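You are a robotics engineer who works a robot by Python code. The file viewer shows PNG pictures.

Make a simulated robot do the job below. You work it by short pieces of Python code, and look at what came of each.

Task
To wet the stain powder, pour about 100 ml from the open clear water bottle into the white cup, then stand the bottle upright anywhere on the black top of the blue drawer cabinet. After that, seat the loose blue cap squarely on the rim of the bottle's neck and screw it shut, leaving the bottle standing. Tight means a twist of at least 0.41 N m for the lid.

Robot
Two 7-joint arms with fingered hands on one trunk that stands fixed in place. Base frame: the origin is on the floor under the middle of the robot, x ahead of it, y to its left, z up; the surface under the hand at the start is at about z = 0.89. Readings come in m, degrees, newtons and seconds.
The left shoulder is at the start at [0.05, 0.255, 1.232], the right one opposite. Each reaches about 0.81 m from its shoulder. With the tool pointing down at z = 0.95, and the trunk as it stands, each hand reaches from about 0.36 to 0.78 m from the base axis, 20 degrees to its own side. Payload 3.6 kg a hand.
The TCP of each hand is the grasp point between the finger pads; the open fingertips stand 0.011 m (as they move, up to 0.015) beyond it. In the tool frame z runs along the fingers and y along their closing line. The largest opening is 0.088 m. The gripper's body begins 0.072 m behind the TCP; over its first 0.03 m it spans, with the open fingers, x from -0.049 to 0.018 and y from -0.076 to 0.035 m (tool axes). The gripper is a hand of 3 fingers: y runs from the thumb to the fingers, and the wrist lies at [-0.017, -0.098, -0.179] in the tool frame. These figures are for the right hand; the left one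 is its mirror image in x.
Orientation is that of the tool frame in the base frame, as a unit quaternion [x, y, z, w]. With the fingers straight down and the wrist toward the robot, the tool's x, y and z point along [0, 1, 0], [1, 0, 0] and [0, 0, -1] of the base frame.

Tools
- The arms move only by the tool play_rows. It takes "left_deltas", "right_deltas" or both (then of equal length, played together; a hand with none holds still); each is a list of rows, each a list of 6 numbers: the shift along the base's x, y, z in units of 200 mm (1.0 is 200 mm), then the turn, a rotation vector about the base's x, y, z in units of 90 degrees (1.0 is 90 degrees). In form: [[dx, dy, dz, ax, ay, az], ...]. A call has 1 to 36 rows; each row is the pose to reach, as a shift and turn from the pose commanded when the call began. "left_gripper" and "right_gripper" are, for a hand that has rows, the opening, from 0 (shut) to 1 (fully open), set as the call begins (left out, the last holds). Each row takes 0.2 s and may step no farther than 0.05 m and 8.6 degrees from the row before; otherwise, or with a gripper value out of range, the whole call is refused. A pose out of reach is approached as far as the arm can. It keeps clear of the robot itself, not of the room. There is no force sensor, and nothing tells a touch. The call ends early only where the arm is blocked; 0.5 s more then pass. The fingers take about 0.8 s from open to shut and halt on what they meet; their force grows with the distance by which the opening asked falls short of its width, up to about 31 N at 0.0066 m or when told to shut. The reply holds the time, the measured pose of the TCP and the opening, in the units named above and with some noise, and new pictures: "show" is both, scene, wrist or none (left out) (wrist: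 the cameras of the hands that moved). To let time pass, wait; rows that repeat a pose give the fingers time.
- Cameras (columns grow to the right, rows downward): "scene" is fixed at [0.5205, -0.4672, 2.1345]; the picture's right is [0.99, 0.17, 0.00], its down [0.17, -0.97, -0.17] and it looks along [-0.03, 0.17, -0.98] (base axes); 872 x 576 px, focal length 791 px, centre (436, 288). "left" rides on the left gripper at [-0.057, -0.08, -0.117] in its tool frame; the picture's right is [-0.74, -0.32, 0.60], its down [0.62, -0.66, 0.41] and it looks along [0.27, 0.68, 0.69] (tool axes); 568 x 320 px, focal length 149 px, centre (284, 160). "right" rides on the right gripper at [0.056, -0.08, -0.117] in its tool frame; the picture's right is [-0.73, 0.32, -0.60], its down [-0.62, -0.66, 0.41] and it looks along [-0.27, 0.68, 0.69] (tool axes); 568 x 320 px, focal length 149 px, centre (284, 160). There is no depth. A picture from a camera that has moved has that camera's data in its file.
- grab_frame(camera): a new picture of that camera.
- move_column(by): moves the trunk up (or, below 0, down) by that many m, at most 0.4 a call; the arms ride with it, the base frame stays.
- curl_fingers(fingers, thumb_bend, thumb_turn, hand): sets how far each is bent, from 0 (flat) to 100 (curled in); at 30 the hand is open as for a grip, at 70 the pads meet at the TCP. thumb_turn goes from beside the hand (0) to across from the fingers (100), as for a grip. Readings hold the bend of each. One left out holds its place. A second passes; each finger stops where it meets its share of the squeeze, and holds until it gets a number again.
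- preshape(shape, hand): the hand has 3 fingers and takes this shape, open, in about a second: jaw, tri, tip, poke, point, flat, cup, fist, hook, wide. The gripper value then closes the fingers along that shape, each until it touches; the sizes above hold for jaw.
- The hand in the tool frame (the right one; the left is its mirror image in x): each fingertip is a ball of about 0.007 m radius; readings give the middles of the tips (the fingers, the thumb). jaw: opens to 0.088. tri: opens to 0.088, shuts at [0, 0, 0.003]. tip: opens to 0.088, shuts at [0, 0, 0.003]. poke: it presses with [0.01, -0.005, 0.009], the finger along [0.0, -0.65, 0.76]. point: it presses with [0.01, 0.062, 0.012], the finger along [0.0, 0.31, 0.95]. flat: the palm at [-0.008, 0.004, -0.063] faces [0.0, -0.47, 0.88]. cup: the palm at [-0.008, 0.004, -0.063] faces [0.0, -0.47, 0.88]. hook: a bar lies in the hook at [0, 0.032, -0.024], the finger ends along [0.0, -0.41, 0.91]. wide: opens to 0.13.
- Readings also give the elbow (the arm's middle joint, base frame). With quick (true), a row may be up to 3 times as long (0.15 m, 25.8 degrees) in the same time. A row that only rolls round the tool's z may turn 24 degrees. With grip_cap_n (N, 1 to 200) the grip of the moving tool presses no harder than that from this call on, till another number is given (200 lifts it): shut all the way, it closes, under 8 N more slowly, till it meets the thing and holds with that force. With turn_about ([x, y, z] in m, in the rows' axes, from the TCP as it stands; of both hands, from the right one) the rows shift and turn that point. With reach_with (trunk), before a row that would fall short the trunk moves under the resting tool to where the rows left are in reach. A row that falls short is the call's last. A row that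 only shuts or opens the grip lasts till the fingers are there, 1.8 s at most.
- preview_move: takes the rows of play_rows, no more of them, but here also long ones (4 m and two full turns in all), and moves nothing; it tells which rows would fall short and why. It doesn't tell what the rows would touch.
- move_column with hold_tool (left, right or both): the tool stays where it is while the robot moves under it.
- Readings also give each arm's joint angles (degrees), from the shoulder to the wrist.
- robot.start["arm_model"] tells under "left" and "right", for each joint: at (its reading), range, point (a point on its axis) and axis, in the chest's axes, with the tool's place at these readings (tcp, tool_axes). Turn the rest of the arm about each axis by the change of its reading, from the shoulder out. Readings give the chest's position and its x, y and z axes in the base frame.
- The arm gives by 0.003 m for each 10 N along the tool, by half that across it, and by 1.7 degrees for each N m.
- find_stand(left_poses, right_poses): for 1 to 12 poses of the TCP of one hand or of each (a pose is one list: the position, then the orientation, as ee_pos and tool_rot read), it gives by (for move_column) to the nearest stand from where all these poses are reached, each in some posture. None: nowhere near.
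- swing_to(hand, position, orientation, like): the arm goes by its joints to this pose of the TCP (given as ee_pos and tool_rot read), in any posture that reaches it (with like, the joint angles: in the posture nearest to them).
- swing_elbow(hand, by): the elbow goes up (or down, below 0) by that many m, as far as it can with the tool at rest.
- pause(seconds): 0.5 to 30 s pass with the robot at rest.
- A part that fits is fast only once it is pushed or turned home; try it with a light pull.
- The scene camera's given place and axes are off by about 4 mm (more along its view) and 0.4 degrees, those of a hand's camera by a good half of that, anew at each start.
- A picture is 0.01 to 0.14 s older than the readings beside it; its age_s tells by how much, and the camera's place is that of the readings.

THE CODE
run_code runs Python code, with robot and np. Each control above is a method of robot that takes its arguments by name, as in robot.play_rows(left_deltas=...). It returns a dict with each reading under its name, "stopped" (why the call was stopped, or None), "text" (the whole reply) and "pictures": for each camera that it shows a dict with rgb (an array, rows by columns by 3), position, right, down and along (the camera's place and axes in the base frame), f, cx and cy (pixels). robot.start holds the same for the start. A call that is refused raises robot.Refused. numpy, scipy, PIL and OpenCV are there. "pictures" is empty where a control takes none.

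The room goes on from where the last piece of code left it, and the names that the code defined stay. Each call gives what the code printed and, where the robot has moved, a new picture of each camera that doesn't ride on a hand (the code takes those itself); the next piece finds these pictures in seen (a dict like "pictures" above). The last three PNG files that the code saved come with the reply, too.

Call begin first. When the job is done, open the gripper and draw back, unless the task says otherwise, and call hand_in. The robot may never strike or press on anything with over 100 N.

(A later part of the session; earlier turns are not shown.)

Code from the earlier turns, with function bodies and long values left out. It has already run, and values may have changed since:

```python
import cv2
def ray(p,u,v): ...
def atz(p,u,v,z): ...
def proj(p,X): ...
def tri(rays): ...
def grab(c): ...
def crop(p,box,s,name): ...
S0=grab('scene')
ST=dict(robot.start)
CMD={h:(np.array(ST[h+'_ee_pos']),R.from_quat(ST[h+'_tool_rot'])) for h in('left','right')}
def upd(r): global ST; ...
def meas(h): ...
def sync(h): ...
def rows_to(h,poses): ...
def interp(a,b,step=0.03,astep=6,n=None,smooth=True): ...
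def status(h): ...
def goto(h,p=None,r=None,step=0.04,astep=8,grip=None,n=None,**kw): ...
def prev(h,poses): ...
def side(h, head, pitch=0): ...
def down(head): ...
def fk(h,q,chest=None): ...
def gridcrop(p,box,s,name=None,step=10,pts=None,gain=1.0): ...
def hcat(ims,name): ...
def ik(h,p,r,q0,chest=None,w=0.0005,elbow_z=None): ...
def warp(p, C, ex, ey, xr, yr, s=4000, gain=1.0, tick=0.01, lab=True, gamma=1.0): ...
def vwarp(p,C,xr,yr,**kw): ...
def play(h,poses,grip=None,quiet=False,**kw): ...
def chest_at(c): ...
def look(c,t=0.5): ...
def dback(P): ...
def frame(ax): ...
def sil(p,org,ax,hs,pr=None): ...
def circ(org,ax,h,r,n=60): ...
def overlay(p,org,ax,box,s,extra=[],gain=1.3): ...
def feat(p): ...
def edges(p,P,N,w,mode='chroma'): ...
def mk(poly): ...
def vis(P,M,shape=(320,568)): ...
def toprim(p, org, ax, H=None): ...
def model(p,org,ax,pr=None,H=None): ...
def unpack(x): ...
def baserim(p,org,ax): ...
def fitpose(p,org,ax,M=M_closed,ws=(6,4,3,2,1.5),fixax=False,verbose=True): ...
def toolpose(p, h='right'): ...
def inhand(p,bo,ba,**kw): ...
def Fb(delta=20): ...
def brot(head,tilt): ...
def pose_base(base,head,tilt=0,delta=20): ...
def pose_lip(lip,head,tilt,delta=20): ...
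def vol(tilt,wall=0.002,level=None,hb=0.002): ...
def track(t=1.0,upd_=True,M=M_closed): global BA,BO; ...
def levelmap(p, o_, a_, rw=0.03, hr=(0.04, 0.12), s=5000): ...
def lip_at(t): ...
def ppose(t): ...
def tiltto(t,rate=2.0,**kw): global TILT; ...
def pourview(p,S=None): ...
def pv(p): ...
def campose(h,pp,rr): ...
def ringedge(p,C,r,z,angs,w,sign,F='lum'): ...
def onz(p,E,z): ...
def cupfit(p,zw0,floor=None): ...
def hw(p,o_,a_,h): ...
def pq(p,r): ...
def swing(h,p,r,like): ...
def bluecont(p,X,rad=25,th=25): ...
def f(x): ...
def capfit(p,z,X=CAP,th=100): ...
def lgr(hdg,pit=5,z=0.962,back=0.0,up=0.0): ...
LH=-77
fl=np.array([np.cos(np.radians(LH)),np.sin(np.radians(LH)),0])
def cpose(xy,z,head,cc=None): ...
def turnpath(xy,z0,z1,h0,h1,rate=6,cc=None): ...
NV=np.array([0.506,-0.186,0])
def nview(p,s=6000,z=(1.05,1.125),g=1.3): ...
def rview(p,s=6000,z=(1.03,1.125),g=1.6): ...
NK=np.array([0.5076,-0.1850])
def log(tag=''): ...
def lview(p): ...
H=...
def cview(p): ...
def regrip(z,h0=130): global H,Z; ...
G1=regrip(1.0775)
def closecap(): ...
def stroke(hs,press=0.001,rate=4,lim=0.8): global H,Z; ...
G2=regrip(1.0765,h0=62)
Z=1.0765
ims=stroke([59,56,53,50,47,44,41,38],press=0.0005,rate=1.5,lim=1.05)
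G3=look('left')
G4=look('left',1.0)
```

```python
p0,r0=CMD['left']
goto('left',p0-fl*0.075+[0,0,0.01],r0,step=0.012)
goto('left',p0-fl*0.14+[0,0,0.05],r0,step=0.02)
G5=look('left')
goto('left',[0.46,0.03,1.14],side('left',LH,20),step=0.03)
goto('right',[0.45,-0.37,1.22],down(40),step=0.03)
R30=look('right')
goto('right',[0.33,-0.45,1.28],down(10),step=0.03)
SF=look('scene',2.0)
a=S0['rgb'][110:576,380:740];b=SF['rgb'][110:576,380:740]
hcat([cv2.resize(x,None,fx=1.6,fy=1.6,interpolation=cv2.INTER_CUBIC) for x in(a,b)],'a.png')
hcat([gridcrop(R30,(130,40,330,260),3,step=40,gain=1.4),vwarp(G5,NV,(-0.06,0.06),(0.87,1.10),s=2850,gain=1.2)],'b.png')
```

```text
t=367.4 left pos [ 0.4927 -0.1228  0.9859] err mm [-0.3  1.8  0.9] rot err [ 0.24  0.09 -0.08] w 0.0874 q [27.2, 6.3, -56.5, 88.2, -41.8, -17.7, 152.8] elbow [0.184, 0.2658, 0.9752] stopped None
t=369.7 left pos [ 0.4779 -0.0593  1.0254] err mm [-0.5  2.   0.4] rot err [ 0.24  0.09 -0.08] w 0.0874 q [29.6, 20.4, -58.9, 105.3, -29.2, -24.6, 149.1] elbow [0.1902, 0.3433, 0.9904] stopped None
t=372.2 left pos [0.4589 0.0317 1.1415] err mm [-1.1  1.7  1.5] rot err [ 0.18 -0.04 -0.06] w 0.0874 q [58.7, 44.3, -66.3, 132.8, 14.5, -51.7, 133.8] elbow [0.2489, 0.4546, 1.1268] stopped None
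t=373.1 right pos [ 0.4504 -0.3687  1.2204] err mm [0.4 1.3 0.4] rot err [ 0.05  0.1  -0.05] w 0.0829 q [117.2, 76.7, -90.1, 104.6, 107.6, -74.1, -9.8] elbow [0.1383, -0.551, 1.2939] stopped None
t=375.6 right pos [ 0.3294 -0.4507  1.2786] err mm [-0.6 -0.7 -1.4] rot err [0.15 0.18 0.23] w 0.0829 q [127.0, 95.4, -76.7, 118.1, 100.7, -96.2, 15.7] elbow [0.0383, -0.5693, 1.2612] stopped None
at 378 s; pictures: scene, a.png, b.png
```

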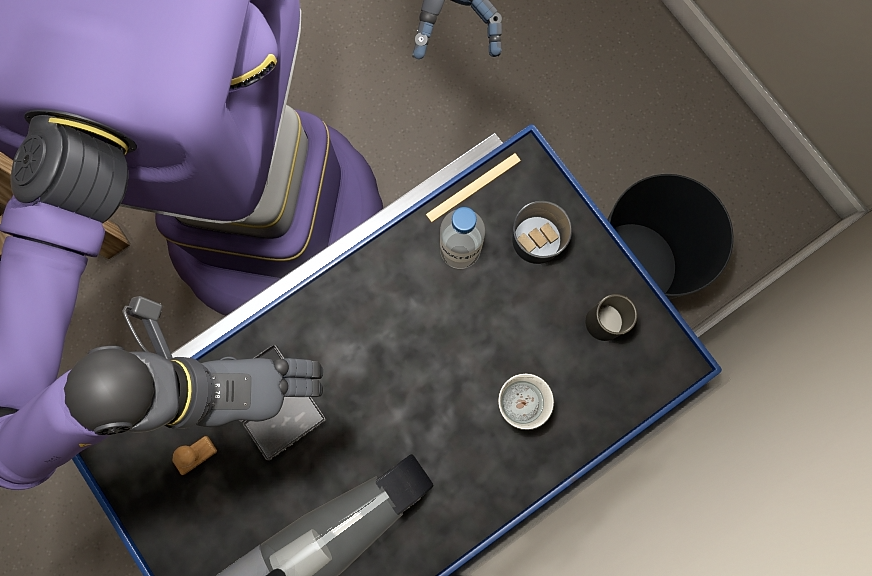

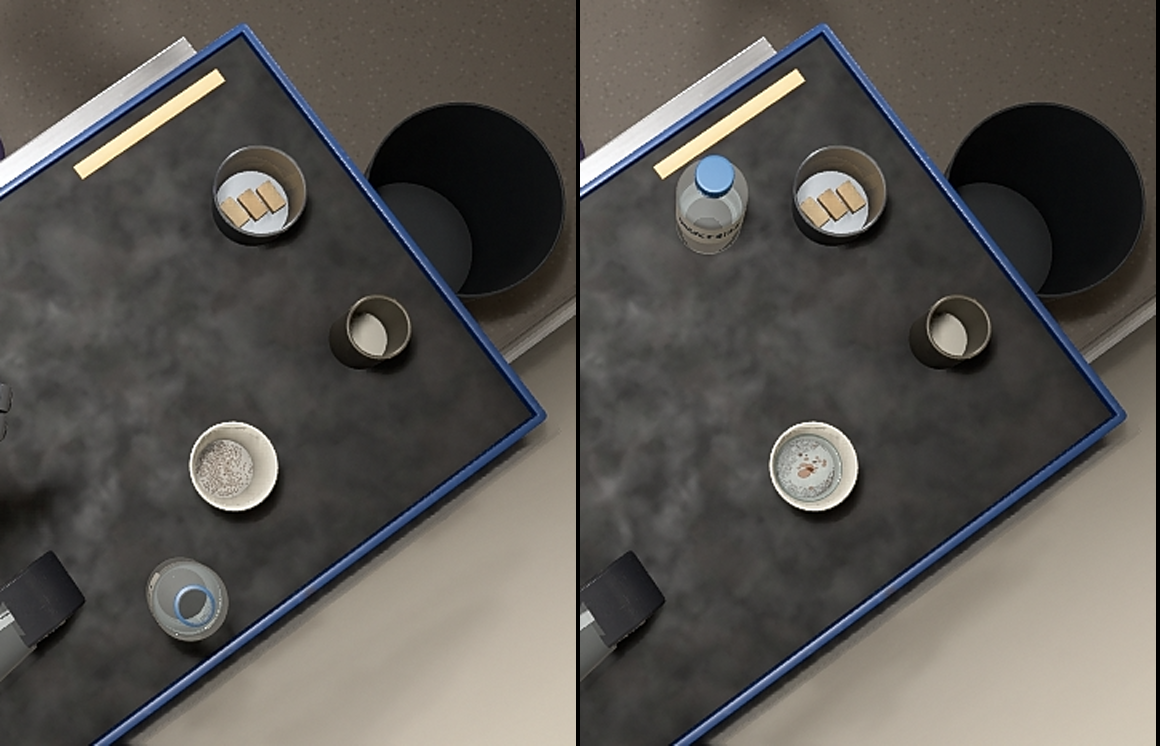

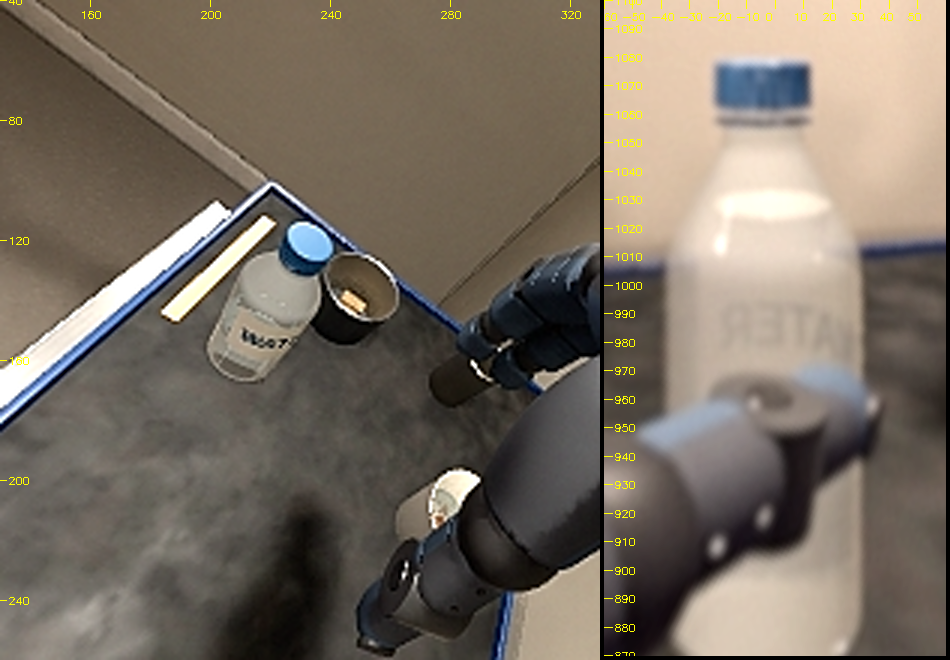

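Request:
hand_in()

```text
Handed in.
```

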